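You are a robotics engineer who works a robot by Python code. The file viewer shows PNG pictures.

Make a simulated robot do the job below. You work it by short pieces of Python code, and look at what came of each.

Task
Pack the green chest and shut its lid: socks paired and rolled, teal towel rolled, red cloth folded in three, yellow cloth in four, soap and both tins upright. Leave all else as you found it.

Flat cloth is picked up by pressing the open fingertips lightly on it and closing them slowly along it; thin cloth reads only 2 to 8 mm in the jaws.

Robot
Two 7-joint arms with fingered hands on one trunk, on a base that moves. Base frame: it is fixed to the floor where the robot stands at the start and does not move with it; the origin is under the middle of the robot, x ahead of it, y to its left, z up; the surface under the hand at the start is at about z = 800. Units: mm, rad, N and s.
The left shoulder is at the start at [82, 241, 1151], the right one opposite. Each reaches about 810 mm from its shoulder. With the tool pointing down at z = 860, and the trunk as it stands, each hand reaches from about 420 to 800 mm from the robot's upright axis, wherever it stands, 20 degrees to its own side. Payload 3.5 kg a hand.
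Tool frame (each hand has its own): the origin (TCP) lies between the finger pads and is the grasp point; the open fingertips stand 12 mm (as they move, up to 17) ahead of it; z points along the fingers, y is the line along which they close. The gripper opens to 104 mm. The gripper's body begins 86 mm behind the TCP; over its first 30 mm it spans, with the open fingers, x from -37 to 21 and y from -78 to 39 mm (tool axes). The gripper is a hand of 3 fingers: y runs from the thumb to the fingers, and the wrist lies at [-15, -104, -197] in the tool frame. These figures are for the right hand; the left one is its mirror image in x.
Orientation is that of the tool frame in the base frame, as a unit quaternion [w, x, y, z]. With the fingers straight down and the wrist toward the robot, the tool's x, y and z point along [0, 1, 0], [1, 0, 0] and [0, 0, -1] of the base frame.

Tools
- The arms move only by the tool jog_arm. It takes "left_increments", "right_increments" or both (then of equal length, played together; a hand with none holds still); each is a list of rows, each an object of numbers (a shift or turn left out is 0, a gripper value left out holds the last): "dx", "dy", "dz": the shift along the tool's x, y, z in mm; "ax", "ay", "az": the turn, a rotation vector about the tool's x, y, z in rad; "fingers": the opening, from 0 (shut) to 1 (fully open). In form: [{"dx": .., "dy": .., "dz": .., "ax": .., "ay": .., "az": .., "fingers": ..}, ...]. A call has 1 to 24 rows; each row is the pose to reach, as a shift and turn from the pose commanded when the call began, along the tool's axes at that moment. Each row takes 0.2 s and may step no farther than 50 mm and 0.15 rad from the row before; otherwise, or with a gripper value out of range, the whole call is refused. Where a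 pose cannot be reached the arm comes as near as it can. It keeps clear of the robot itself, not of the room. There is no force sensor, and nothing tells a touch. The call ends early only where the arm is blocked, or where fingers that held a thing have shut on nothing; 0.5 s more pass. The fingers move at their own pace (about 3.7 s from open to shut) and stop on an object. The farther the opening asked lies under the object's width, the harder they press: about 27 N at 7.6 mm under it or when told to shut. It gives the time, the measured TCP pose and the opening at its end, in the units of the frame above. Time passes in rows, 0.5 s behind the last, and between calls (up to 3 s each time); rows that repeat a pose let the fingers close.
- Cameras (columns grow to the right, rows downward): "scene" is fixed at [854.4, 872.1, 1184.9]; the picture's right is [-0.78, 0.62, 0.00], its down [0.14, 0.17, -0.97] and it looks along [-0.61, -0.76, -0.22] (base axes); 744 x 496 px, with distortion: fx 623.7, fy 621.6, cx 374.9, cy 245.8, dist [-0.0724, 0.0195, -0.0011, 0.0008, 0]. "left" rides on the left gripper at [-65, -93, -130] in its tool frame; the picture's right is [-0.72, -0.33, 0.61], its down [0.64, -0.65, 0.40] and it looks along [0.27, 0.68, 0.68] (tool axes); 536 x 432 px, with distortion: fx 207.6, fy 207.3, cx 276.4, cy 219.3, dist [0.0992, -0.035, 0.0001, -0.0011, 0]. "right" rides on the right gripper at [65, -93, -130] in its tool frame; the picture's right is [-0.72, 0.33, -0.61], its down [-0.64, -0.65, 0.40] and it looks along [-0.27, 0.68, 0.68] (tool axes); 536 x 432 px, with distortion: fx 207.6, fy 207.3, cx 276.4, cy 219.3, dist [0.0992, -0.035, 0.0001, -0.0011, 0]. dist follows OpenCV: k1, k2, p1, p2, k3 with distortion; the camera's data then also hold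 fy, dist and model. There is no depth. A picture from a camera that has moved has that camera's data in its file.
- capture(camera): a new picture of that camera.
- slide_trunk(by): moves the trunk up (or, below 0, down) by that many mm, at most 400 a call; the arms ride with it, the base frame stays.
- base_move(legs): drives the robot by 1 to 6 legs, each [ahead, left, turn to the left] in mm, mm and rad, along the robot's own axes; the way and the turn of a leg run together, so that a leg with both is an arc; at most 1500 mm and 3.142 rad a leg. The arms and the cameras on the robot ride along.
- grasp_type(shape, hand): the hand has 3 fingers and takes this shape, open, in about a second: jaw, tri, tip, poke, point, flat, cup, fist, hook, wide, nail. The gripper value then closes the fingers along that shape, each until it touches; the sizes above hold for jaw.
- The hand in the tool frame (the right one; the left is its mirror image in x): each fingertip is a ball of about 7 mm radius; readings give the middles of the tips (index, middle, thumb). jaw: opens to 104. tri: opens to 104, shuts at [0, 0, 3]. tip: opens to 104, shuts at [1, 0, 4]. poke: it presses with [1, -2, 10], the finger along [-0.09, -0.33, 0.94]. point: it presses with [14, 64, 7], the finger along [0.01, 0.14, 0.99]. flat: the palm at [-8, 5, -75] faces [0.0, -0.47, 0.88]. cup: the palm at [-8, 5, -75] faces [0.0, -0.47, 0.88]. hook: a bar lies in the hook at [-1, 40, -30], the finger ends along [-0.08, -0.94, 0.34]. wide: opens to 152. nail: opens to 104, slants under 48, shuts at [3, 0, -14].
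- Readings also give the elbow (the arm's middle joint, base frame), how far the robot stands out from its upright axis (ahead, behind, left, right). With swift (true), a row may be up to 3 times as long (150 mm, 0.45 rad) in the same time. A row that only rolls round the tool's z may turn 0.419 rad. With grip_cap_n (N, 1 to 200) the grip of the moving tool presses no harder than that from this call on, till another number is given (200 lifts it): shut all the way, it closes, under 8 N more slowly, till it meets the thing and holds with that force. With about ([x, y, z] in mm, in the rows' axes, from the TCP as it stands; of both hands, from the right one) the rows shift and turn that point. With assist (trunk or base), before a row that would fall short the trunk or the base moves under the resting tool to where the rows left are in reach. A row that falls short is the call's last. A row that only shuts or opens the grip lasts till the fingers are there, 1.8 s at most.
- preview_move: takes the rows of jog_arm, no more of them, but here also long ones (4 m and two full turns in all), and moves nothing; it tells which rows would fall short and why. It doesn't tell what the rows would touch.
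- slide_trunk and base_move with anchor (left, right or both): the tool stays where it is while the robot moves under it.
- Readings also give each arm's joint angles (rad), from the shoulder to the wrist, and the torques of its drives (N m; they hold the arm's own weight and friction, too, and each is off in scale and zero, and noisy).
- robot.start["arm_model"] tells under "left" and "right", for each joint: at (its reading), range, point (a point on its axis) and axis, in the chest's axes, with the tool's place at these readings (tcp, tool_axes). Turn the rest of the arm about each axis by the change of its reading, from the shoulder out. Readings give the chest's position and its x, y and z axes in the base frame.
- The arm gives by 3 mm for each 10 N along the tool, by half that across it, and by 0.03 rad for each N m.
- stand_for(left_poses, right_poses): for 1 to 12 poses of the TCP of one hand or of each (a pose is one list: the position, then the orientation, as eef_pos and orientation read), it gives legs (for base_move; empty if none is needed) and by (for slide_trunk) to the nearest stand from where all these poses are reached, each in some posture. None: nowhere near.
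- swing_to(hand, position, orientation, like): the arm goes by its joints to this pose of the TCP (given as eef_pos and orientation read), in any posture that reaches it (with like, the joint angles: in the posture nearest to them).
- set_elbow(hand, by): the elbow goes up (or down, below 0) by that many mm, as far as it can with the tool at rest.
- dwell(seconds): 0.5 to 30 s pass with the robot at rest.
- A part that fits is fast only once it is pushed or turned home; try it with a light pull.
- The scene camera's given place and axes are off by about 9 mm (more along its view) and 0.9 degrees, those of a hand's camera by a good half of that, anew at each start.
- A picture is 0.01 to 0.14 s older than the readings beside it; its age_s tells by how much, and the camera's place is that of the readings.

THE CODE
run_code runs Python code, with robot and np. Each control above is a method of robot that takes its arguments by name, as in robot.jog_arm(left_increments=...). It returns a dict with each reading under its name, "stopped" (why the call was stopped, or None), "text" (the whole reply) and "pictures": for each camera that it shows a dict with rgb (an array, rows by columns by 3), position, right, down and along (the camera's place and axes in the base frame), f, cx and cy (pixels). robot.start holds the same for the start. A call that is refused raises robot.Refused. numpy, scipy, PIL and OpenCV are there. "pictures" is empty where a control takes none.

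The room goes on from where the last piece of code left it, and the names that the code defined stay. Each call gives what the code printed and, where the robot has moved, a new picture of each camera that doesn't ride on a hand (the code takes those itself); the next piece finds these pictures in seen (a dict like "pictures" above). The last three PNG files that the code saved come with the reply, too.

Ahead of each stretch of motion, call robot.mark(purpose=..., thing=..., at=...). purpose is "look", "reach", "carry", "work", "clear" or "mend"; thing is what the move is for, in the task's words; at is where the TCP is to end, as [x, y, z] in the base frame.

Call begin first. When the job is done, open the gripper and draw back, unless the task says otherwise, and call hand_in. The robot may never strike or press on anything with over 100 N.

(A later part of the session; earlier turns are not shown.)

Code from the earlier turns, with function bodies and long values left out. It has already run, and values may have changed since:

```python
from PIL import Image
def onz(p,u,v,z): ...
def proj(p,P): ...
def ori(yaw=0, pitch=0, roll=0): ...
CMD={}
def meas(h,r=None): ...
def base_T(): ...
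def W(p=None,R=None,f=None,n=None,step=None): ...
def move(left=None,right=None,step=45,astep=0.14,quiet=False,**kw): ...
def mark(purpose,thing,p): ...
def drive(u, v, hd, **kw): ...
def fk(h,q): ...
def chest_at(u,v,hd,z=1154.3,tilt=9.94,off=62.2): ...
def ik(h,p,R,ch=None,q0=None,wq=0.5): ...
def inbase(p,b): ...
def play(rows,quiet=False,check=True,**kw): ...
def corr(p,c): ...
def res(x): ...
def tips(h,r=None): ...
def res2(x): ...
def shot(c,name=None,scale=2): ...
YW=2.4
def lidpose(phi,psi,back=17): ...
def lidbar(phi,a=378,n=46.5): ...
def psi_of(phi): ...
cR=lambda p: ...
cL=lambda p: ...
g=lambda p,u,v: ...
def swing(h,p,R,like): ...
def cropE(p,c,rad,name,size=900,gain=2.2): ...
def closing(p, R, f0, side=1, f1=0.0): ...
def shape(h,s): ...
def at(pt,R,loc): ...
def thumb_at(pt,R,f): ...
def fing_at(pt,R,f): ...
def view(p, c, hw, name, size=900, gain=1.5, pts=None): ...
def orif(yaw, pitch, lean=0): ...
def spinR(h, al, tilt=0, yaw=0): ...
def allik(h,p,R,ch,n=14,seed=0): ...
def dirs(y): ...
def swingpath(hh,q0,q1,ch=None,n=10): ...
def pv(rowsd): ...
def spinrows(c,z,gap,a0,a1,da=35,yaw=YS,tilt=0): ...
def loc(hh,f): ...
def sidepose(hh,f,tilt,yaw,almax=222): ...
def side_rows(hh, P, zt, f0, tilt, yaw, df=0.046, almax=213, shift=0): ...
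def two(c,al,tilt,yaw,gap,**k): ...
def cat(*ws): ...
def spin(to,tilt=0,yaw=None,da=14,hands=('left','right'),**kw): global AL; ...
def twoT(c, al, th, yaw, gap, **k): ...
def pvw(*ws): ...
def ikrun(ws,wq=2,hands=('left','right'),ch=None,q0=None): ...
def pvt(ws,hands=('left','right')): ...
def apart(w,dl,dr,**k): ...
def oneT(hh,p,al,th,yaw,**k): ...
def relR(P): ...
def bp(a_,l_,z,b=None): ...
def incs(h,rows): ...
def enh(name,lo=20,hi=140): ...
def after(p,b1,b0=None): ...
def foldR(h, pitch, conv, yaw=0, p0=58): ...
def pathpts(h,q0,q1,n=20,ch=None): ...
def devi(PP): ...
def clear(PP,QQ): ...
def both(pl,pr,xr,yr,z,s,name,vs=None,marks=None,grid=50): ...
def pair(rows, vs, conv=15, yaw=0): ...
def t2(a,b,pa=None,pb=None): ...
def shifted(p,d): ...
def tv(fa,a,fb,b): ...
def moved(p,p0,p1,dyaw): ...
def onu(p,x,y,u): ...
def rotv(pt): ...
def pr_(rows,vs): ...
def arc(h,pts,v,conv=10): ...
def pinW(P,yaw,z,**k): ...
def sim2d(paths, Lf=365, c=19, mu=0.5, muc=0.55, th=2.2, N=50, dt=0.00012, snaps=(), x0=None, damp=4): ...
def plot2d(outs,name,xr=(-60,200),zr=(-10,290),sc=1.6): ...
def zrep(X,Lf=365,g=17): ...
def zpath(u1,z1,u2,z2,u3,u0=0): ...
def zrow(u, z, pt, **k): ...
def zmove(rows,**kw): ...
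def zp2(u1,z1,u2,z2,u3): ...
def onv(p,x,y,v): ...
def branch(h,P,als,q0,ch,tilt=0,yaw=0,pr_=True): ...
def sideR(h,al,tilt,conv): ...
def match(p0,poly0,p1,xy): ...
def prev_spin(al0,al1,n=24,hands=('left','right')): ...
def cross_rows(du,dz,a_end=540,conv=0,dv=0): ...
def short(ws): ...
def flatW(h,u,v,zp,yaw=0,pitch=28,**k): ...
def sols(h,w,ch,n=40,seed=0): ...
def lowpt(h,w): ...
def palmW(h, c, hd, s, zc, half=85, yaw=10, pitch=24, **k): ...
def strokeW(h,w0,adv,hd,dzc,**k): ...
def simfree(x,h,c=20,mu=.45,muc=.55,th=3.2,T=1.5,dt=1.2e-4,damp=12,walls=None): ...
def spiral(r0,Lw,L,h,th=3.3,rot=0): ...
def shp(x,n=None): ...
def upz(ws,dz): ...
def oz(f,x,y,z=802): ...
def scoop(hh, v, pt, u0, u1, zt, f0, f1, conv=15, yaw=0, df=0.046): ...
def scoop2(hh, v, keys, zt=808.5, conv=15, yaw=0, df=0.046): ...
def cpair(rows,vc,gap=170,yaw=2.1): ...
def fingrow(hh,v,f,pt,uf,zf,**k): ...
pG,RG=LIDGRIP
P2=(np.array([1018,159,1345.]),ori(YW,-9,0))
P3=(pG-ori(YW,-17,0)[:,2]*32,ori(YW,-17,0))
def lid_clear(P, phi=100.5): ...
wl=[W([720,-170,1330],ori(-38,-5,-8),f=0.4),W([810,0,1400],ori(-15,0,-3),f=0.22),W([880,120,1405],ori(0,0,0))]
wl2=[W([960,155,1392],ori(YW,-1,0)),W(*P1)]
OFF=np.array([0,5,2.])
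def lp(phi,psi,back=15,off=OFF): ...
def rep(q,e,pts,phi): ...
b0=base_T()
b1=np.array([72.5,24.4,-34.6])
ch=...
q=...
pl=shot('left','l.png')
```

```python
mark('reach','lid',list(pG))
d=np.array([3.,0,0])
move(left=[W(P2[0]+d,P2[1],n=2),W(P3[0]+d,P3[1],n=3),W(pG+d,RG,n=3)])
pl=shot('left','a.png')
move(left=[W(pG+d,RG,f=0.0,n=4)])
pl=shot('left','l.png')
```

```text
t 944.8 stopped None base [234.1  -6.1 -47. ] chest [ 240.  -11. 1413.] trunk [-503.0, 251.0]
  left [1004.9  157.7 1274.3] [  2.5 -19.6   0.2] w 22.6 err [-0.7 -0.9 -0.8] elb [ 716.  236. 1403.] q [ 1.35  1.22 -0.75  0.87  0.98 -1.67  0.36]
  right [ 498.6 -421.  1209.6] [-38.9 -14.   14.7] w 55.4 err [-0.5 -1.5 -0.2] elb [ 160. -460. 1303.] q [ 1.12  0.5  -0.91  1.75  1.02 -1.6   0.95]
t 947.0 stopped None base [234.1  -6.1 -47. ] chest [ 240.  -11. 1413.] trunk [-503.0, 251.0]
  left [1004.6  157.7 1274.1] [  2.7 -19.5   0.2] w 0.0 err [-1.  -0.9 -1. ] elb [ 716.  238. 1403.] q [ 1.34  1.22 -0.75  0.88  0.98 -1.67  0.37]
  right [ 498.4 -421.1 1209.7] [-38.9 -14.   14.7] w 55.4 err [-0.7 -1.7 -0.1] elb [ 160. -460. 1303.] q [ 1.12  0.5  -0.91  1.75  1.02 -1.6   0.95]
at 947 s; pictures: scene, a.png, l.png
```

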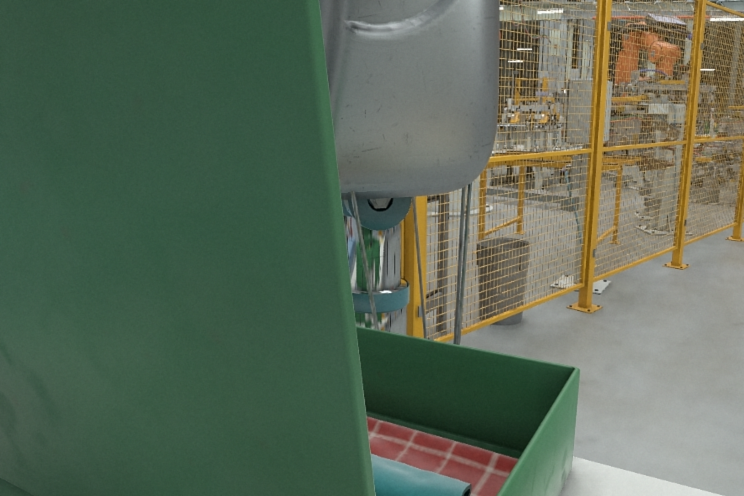

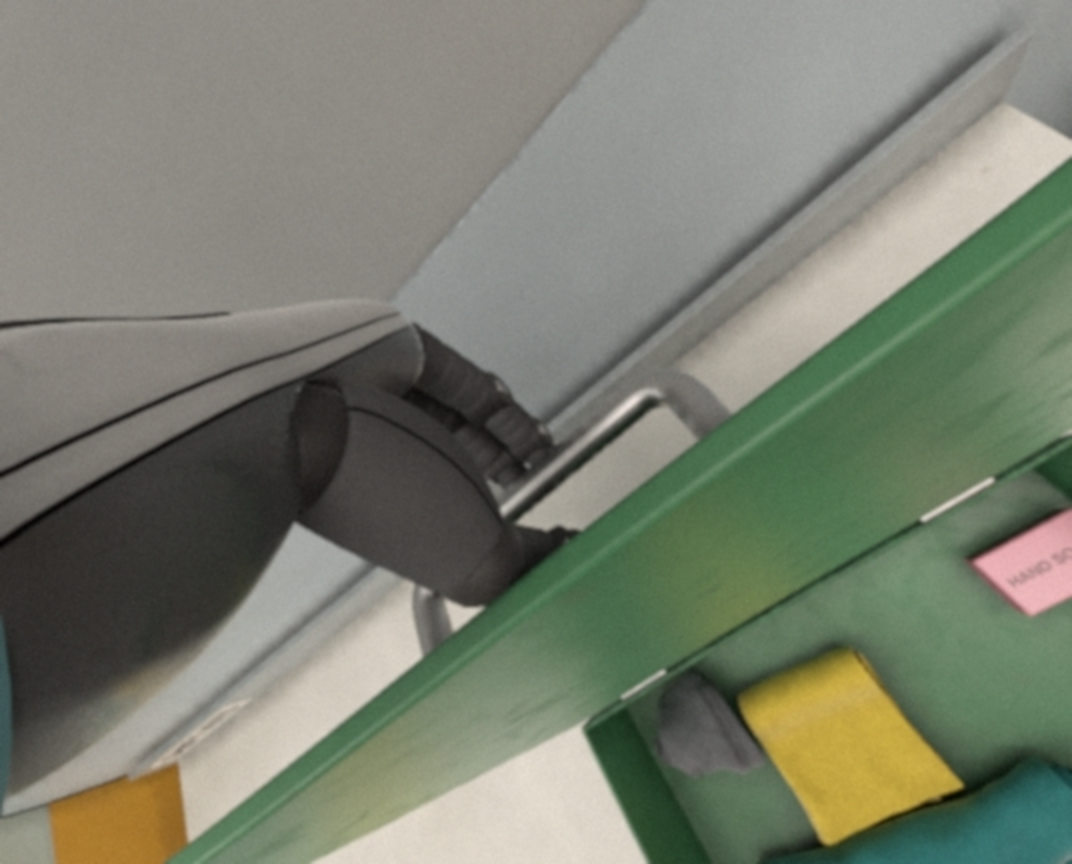

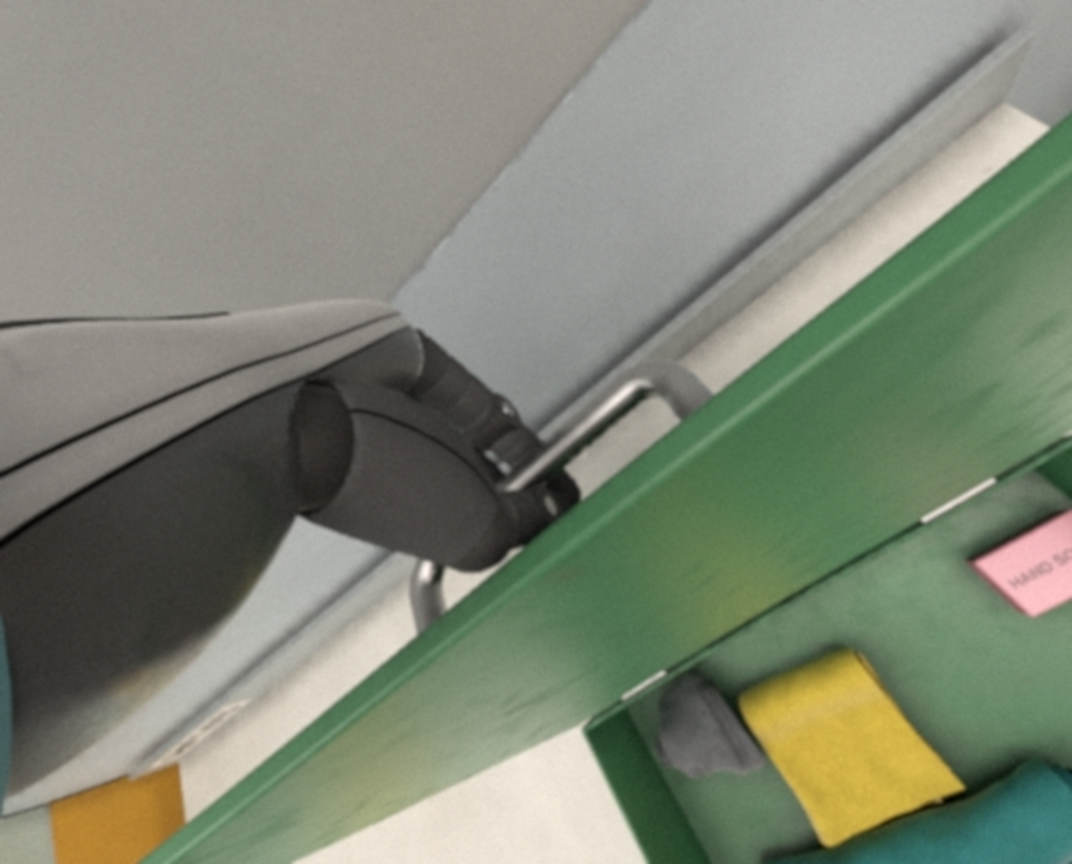

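```python
mark('work','lid',list(lp(76,72)[0]))
move(left=[W(*lp(phi,psi,15,np.array([0,4,1.])),n=n) for phi,psi,n in[(98,81,2),(95,81,2),(90,79,2),(83,75,3),(76,72,3)]])
pl=shot('left','l.png');ps=shot('scene','s.png')
```

```text
t 949.8 stopped None base [234.1  -6.1 -47. ] chest [ 240.  -10. 1409.] trunk [-503.0, 251.0]
  left [ 843.   150.4 1285.1] [ 2.6 -4.3 -0.1] w 0.0 err [-2.8 -0.6 -3. ] elb [ 593.  388. 1461.] q [ 1.15  1.94 -0.96  2.12  1.29 -1.39  1.13]
  right [ 498.4 -420.3 1210. ] [-38.9 -14.   14.7] w 55.4 err [-0.7 -0.8  0.2] elb [ 160. -461. 1301.] q [ 1.13  0.5  -0.9   1.75  1.03 -1.61  0.95]
at 950 s; pictures: scene, l.png, s.png
```

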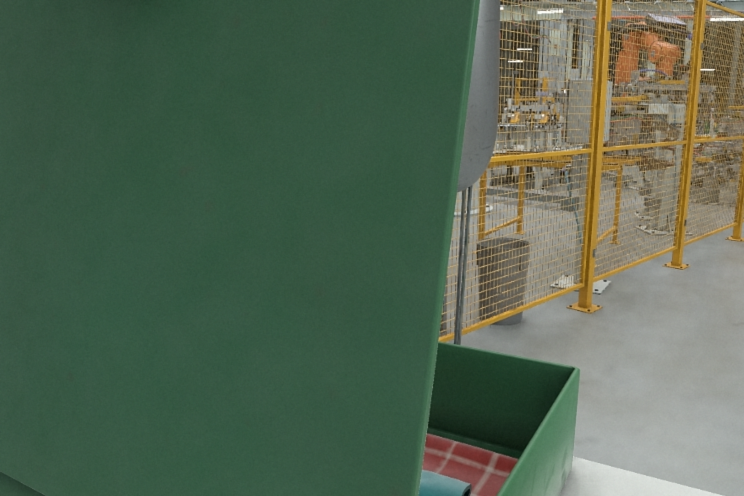

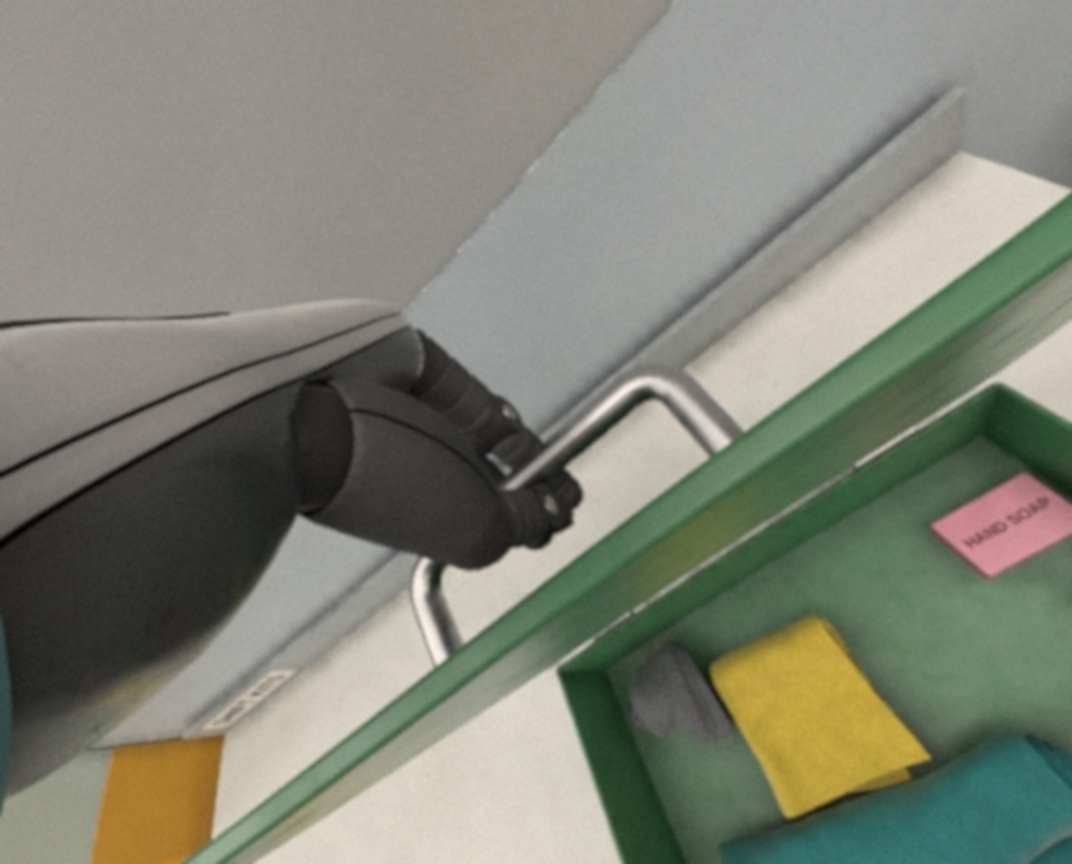

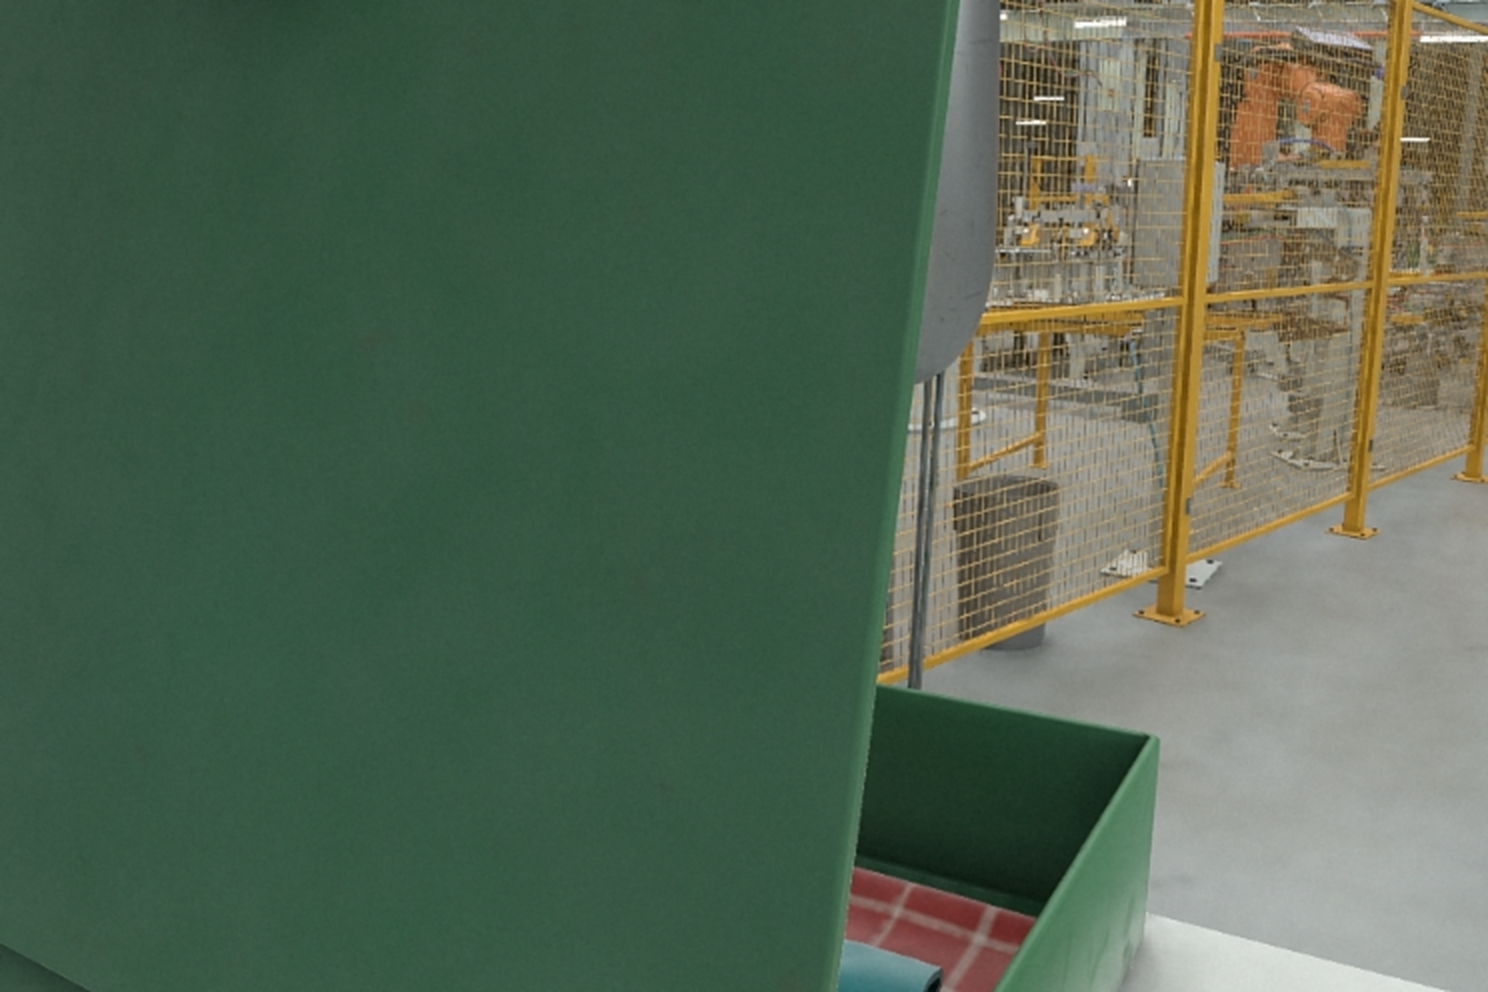

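```python
mark('work','lid',list(meas('left')[0]))
drive(72.5,24.4,-34.6,anchor='left')
pl=shot('left','l.png')
print(lp(76,72,15,np.zeros(3))[0].round(1))
```

```text
t 953.8 stopped None base [ 75.9  23.7 -34.6] chest [  83.   23. 1410.] trunk [-504.0, 250.0]
  left [ 847.9  150.8 1285.7] [ 2.6 -4.2 -0.2] w 0.0 err [0. 0. 0.] elb [ 528.  285. 1390.] q [ 1.4   0.94 -0.85  1.06  0.84 -1.51  0.58]
  right [ 421.7 -323.5 1209.8] [-26.7 -14.   14.7] w 55.4 err [0. 0. 0.] elb [  98. -435. 1302.] q [ 1.13  0.5  -0.9   1.75  1.02 -1.6   0.95]
[ 845.8  147.  1287.1]
at 954 s; pictures: scene, l.png
```

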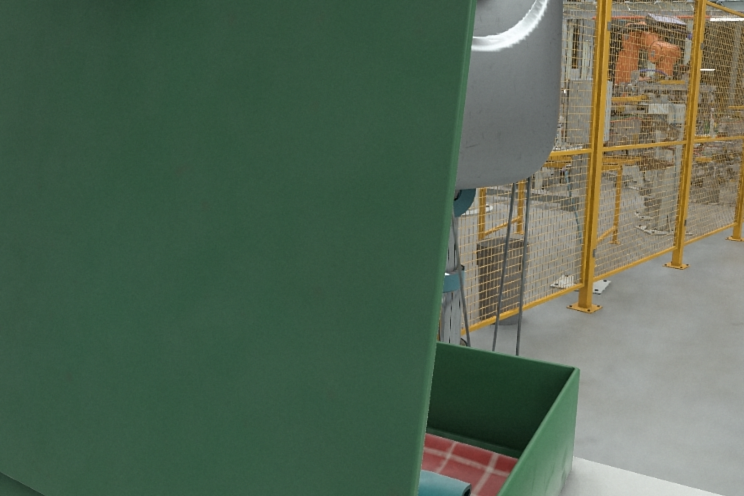

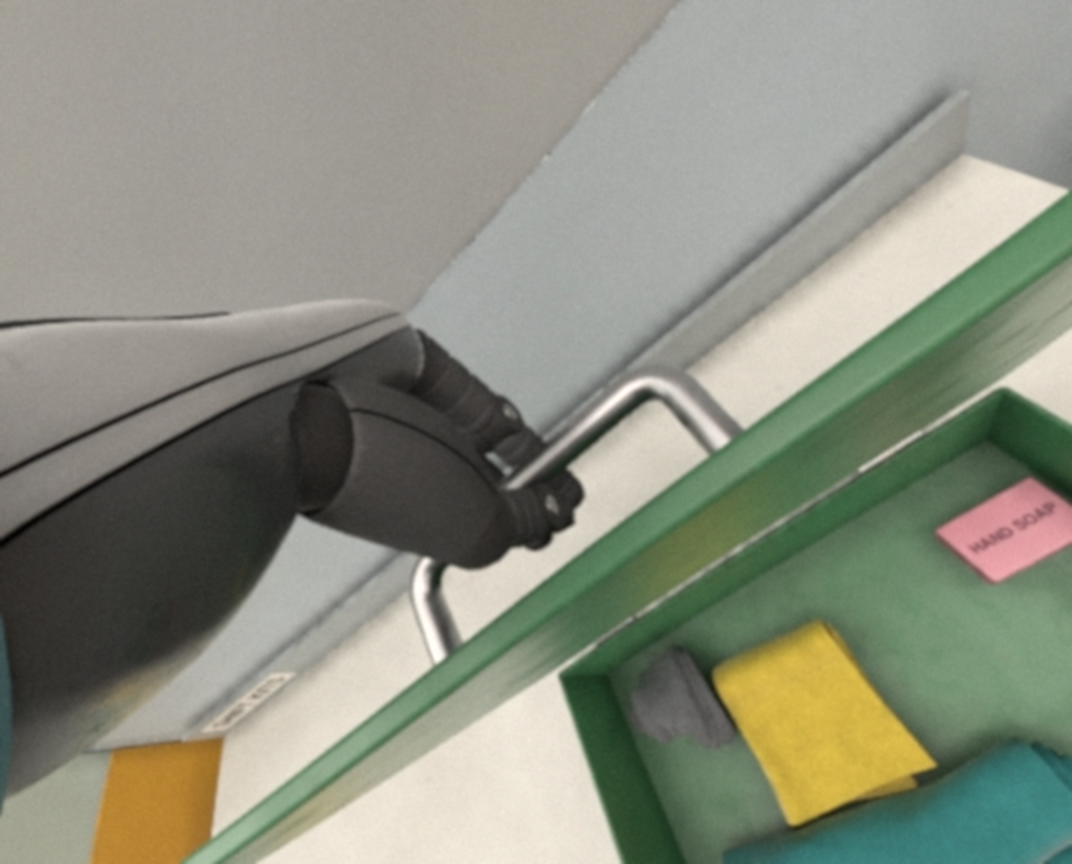

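```python
o_=np.array([0,3.,0])
ph=[70,64,58,52,46,40,34,28,22,17,12,8]
wl=[W(*lp(phi,psi_of(phi),16,o_),n=2) for phi in ph]
print(pvt([{'left':w} for w in wl],hands=('left',)))
mark('work','lid',list(lp(0,6,16,o_)[0]))
move(left=wl)
pl=shot('left','l.png');ps=shot('scene','s.png')
```

```text
every row is in reach
t 959.0 stopped None base [ 75.9  23.7 -34.6] chest [  83.   22. 1410.] trunk [-504.0, 250.0]
  left [ 528.8  136.7 1006.5] [2.6 4.8 0.2] w 0.0 err [ 1.8  0.  -0.2] elb [ 440.  403. 1300.] q [ 0.44  1.24 -1.26  2.33  0.04 -1.5   1.96]
  right [ 421.9 -323.9 1209.5] [-26.7 -14.   14.7] w 55.4 err [ 0.3 -0.4 -0.3] elb [  98. -435. 1302.] q [ 1.13  0.5  -0.9   1.75  1.03 -1.6   0.95]
at 959 s; pictures: scene, l.png, s.png
```

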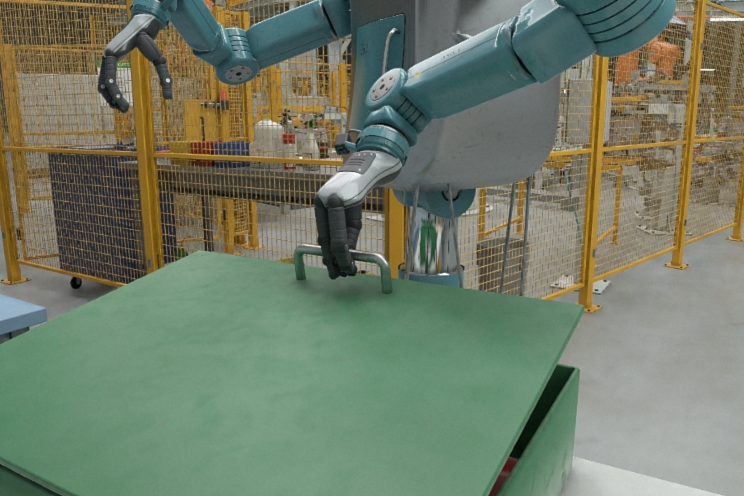

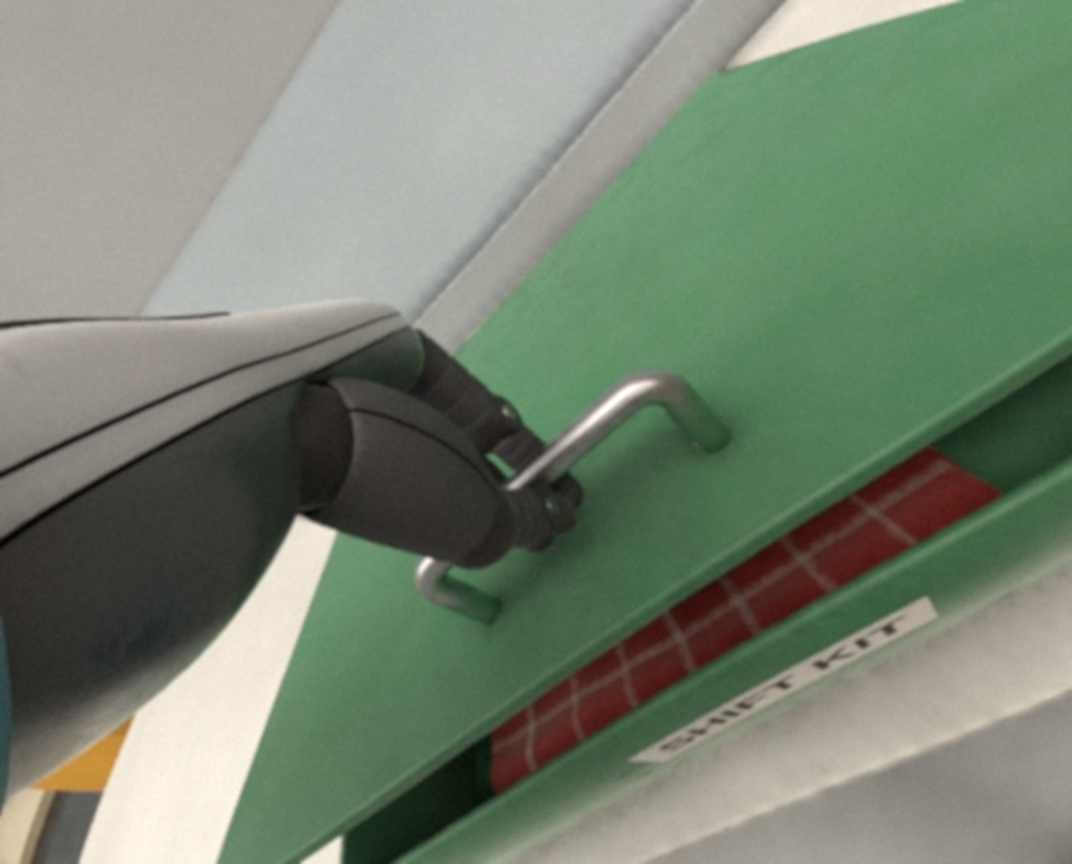

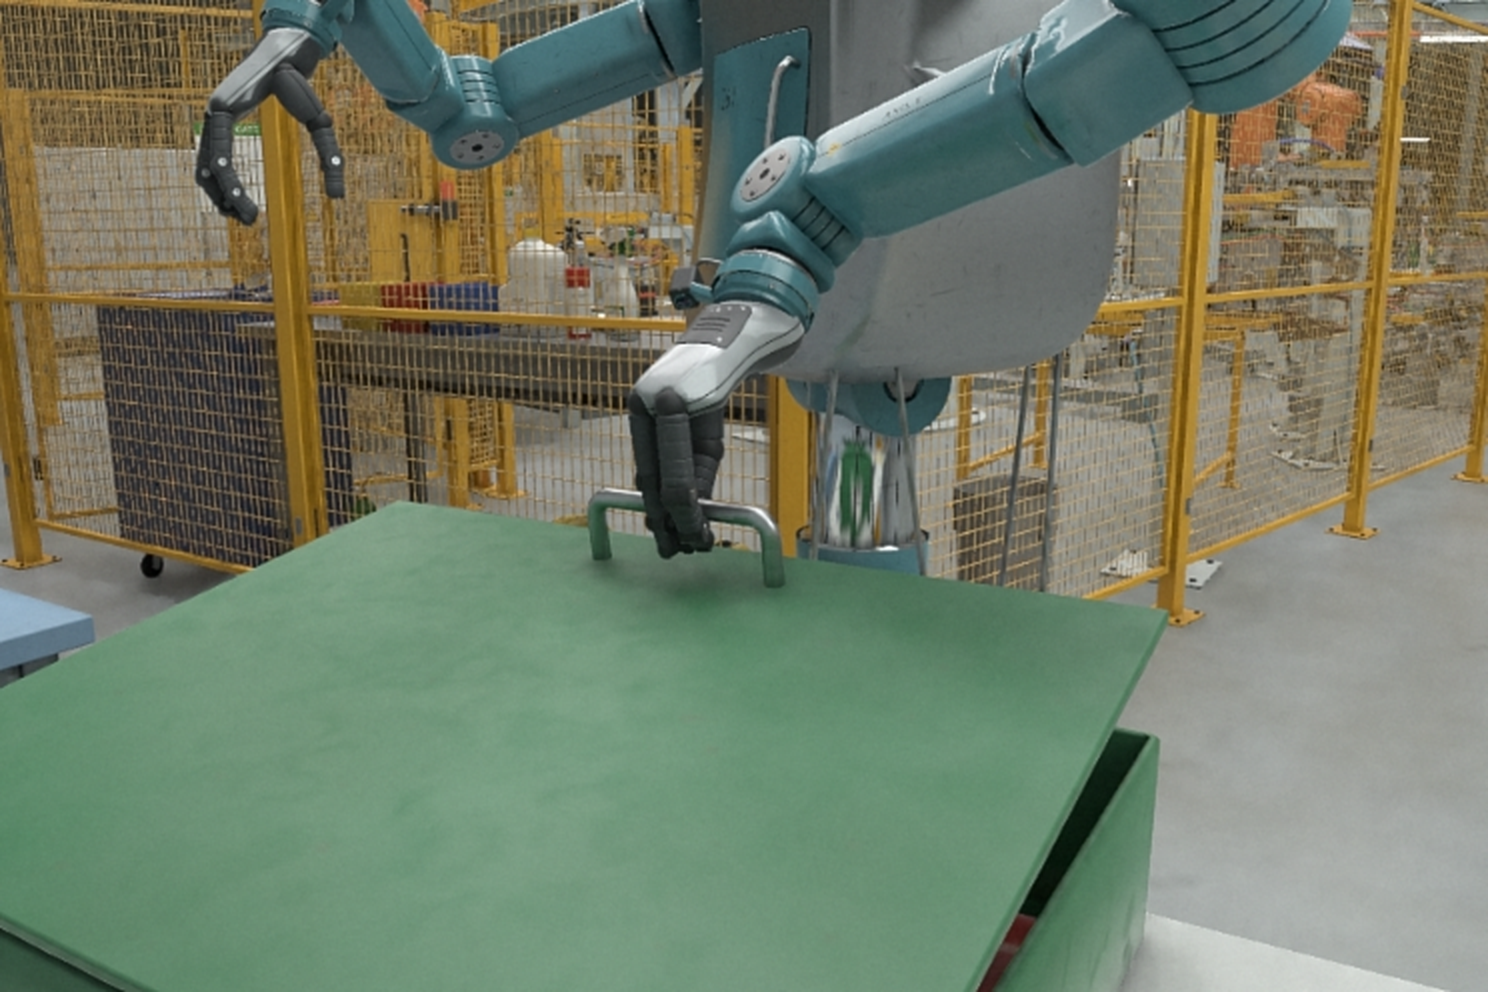

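```python
wl=[W(*lp(phi,psi_of(phi),16,o_+[1,0,0]),n=2) for phi in (5,2.5,1,0)]
print(wl[-1]['p'].round())
move(left=wl)
pl=shot('left','l.png');ps=shot('scene','s.png')
```

```text
[518. 136. 955.]
t 960.9 stopped None base [ 75.9  23.7 -34.6] chest [  83.   22. 1410.] trunk [-504.0, 250.0]
  left [518.9 136.3 955.2] [2.7 6.  0.1] w 0.0 err [0.9 0.  0.6] elb [ 431.  391. 1268.] q [ 0.35  1.14 -1.31  2.19 -0.11 -1.46  2.02]
  right [ 421.8 -324.  1209.5] [-26.7 -14.   14.7] w 55.4 err [ 0.1 -0.6 -0.3] elb [  98. -435. 1302.] q [ 1.13  0.5  -0.9   1.75  1.03 -1.6   0.95]
at 961 s; pictures: scene, l.png, s.png
```

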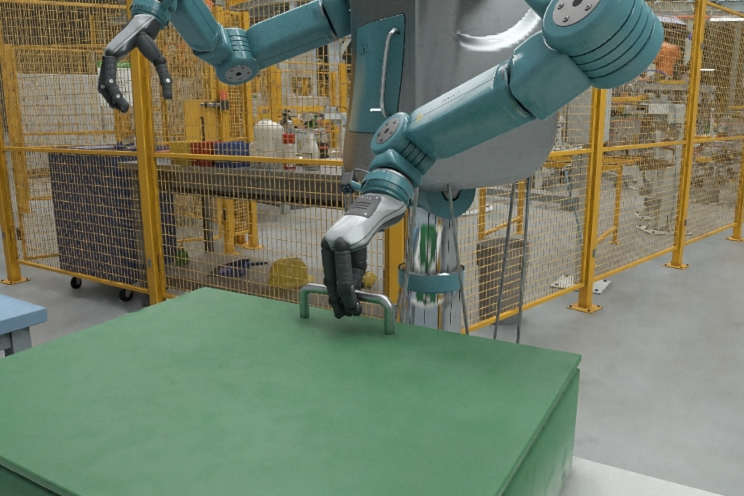

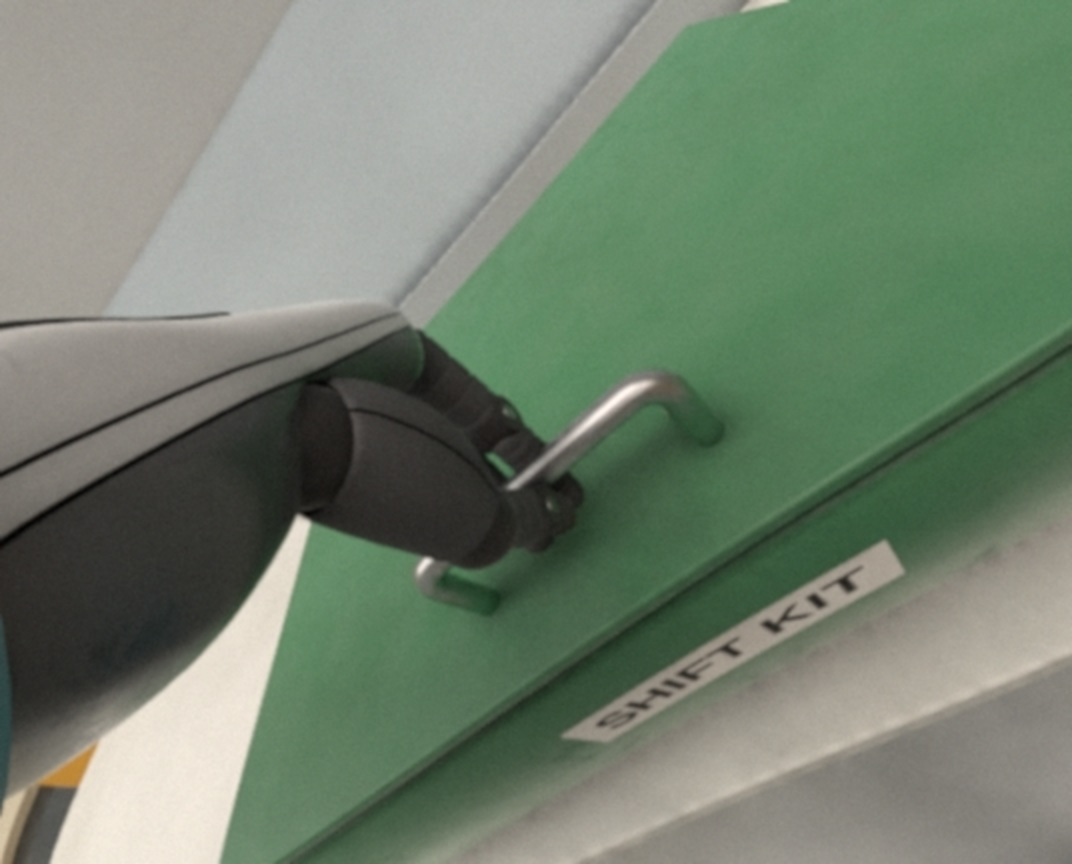

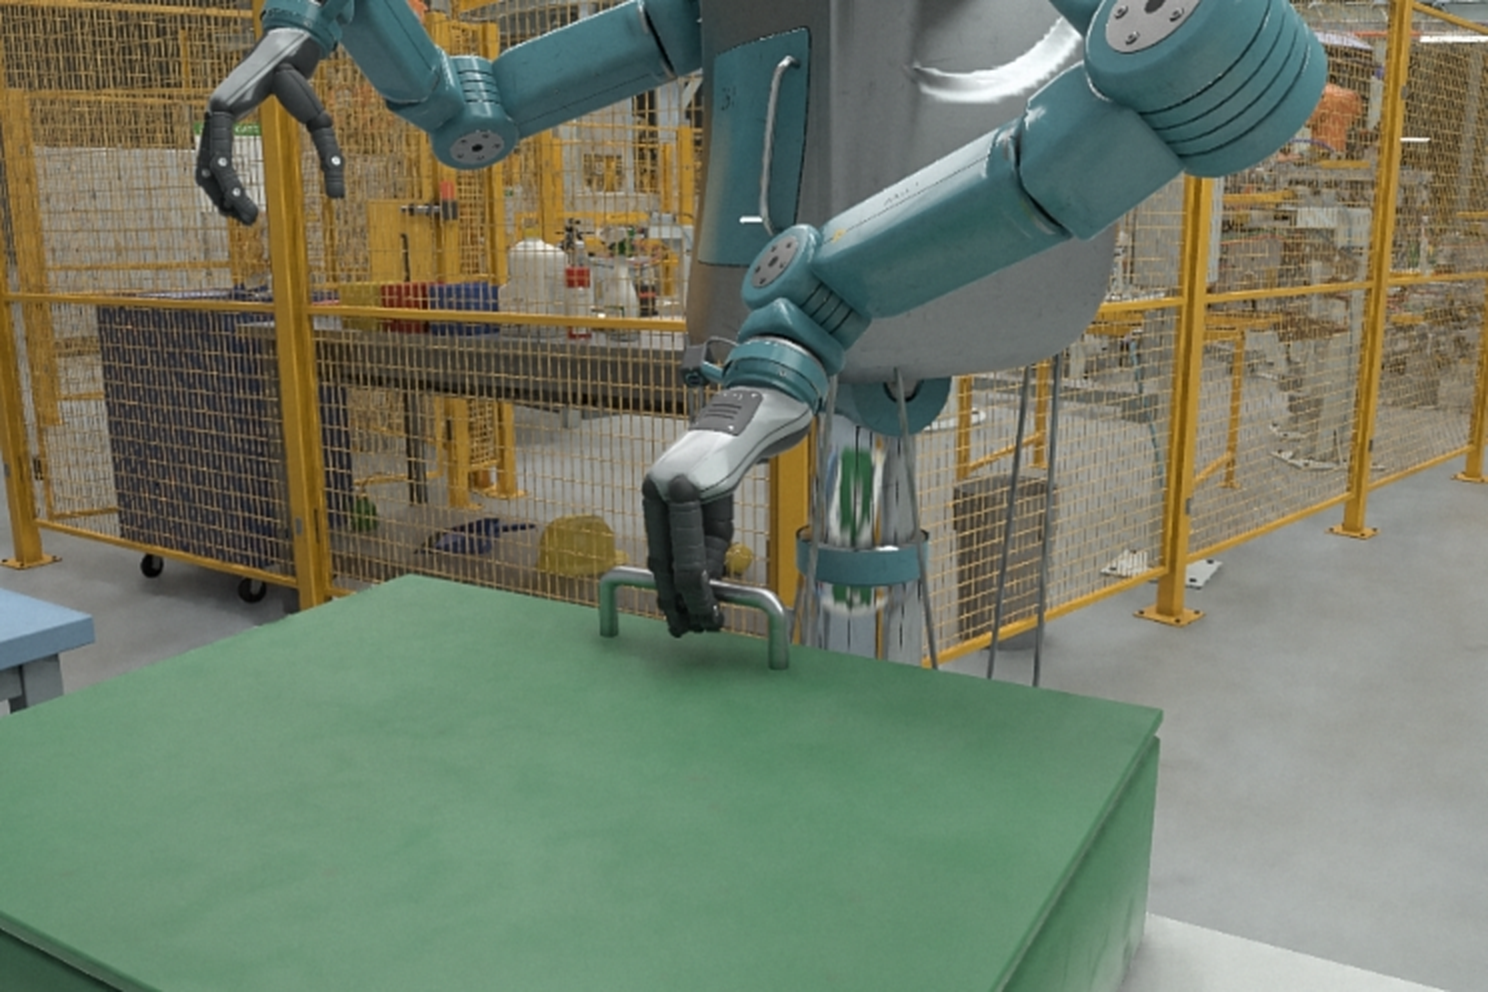

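```python
p,R=CMD['left'];p1=p+[0,0,-5.]
move(left=[W(p1,R,n=2)])
mark('clear','lid',[560,136,1090])
wl=[W(p1,R,f=0.38,n=6),W(p1-R[:,2]*45+[4,0,0],R,n=2),W([560,136,1050],ori(YW,0,0),f=0.7),W([575,136,1090],ori(YW,-5,0),f=0.9)]
print(pvt([{'left':w} for w in wl],hands=('left',)))
move(left=wl)
pl=shot('left','l.png');ps=shot('scene','s.png')
Image.fromarray(robot.start['pictures']['scene']['rgb']).resize((1488,992),Image.LANCZOS).save('start.png')
```

```text
t 961.6 stopped None base [ 75.9  23.7 -34.6] chest [  82.   22. 1410.] trunk [-504.0, 250.0]
  left [518.5 136.2 950.9] [2.7 6.1 0.1] w 0.0 err [ 0.4 -0.   1.3] elb [ 430.  391. 1265.] q [ 0.35  1.13 -1.31  2.17 -0.12 -1.45  2.03]
  right [ 421.5 -323.8 1209.7] [-26.7 -14.   14.7] w 55.4 err [-0.1 -0.4 -0.1] elb [  98. -435. 1302.] q [ 1.13  0.5  -0.9   1.75  1.03 -1.6   0.95]
every row is in reach
t 965.8 stopped None base [ 75.9  23.7 -34.6] chest [  82.   22. 1410.] trunk [-504.0, 250.0]
  left [ 574.4  135.  1090.9] [ 2.6 -5.1 -0.2] w 94.4 err [-0.6 -1.   0.9] elb [ 449.  417. 1359.] q [ 0.67  1.4  -1.05  2.33  0.63 -1.41  1.67]
  right [ 420.9 -324.4 1209.6] [-26.7 -14.   14.7] w 55.4 err [-0.7 -0.9 -0.2] elb [  98. -435. 1301.] q [ 1.13  0.5  -0.9   1.75  1.03 -1.6   0.95]
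at 966 s; pictures: scene, l.png, s.png, start.png
```

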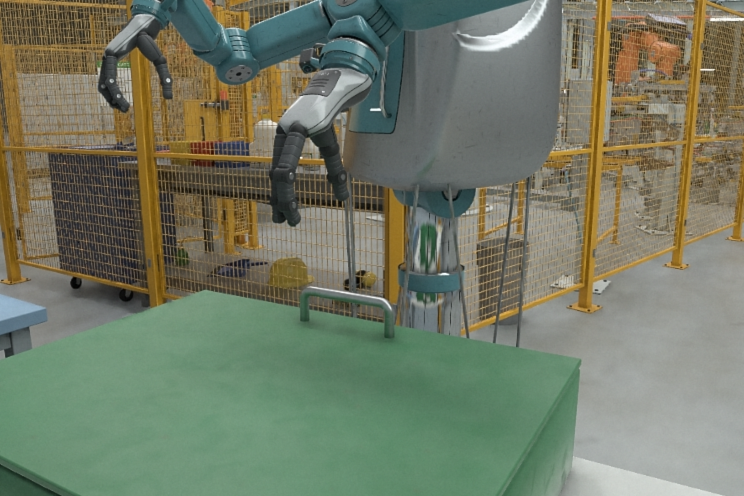

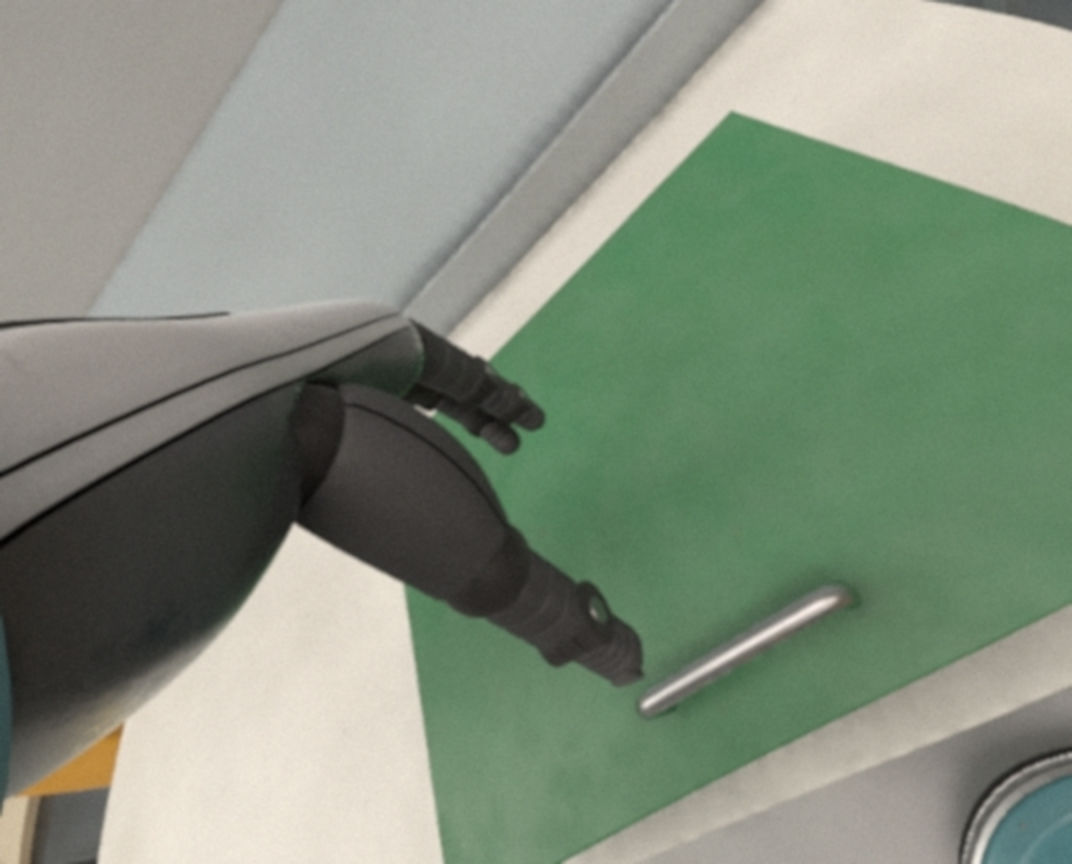

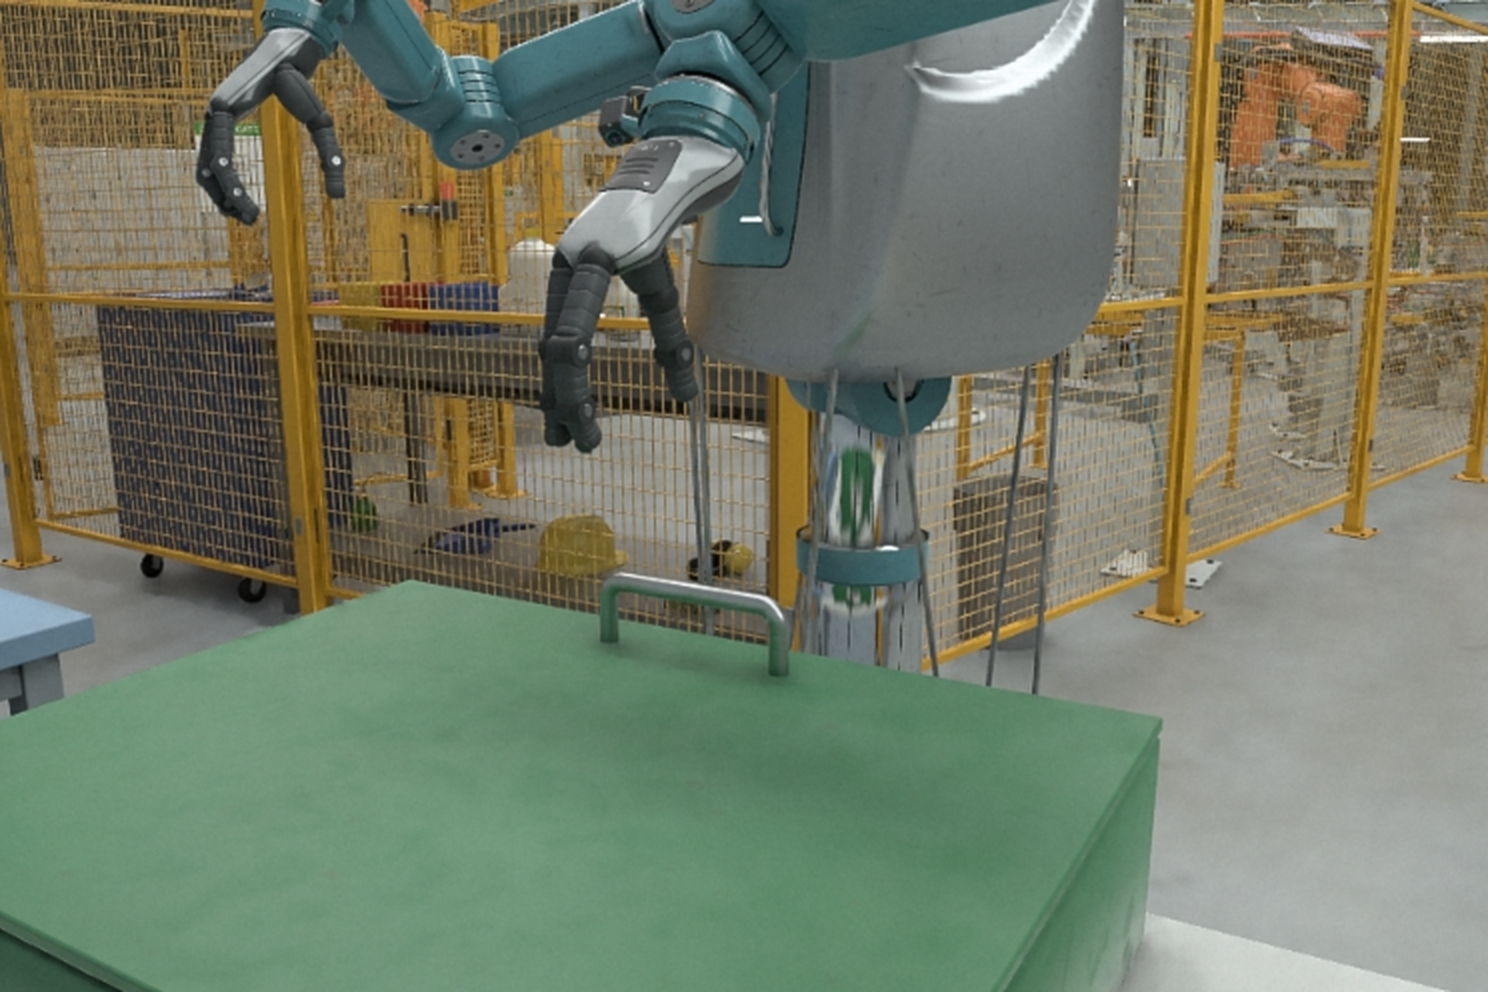

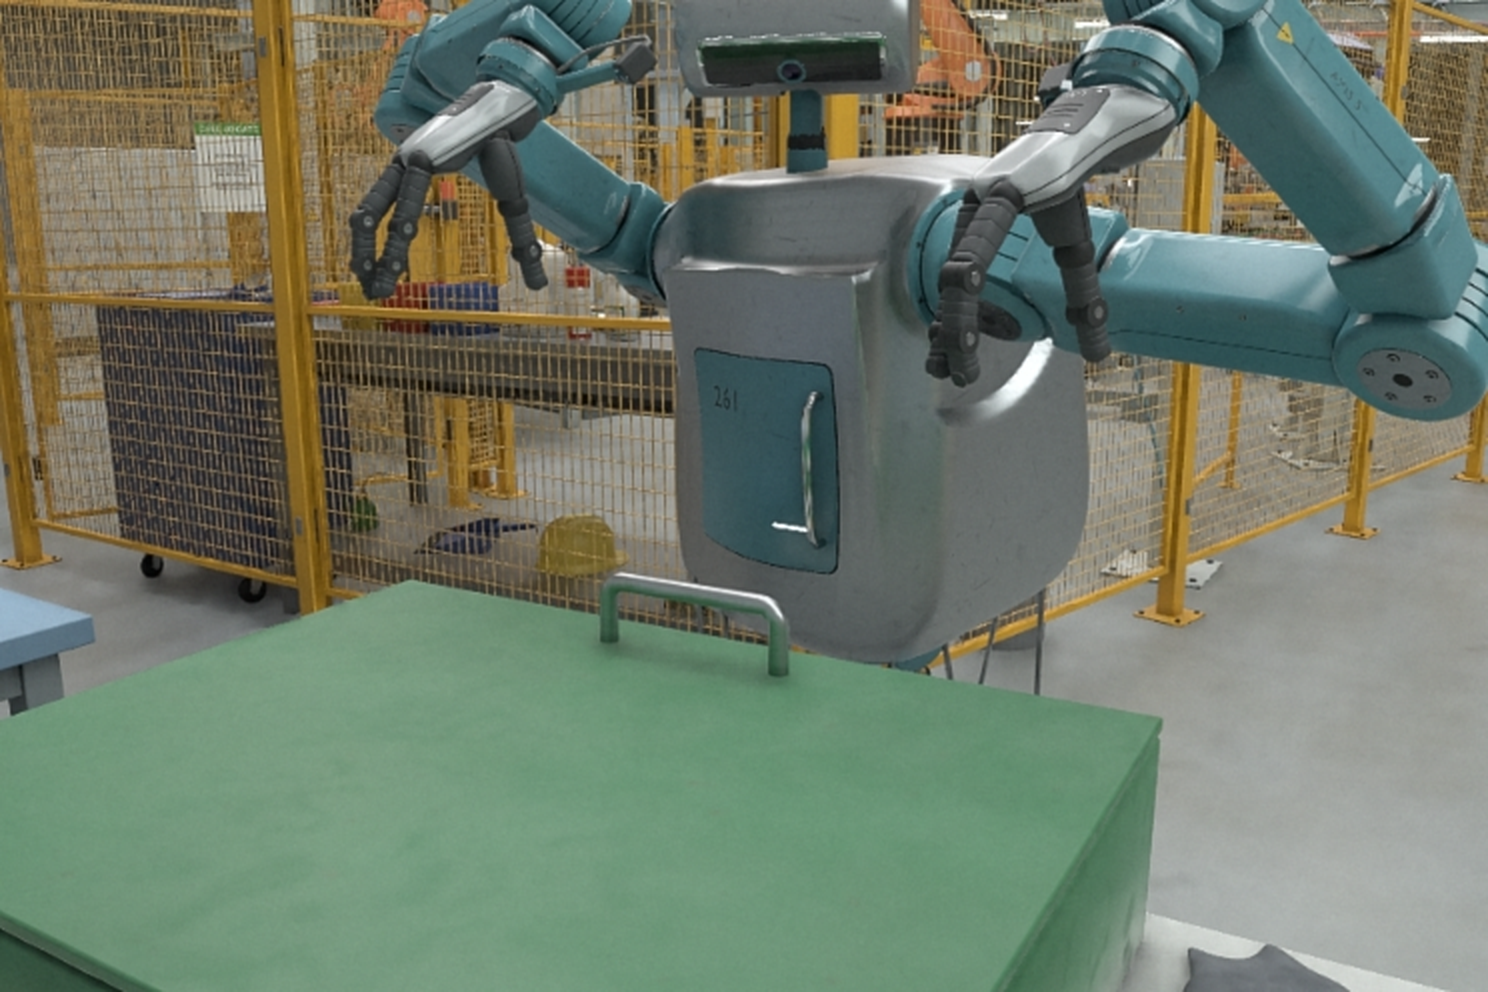

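Request:
hand_in()

```text
Handed in.
```

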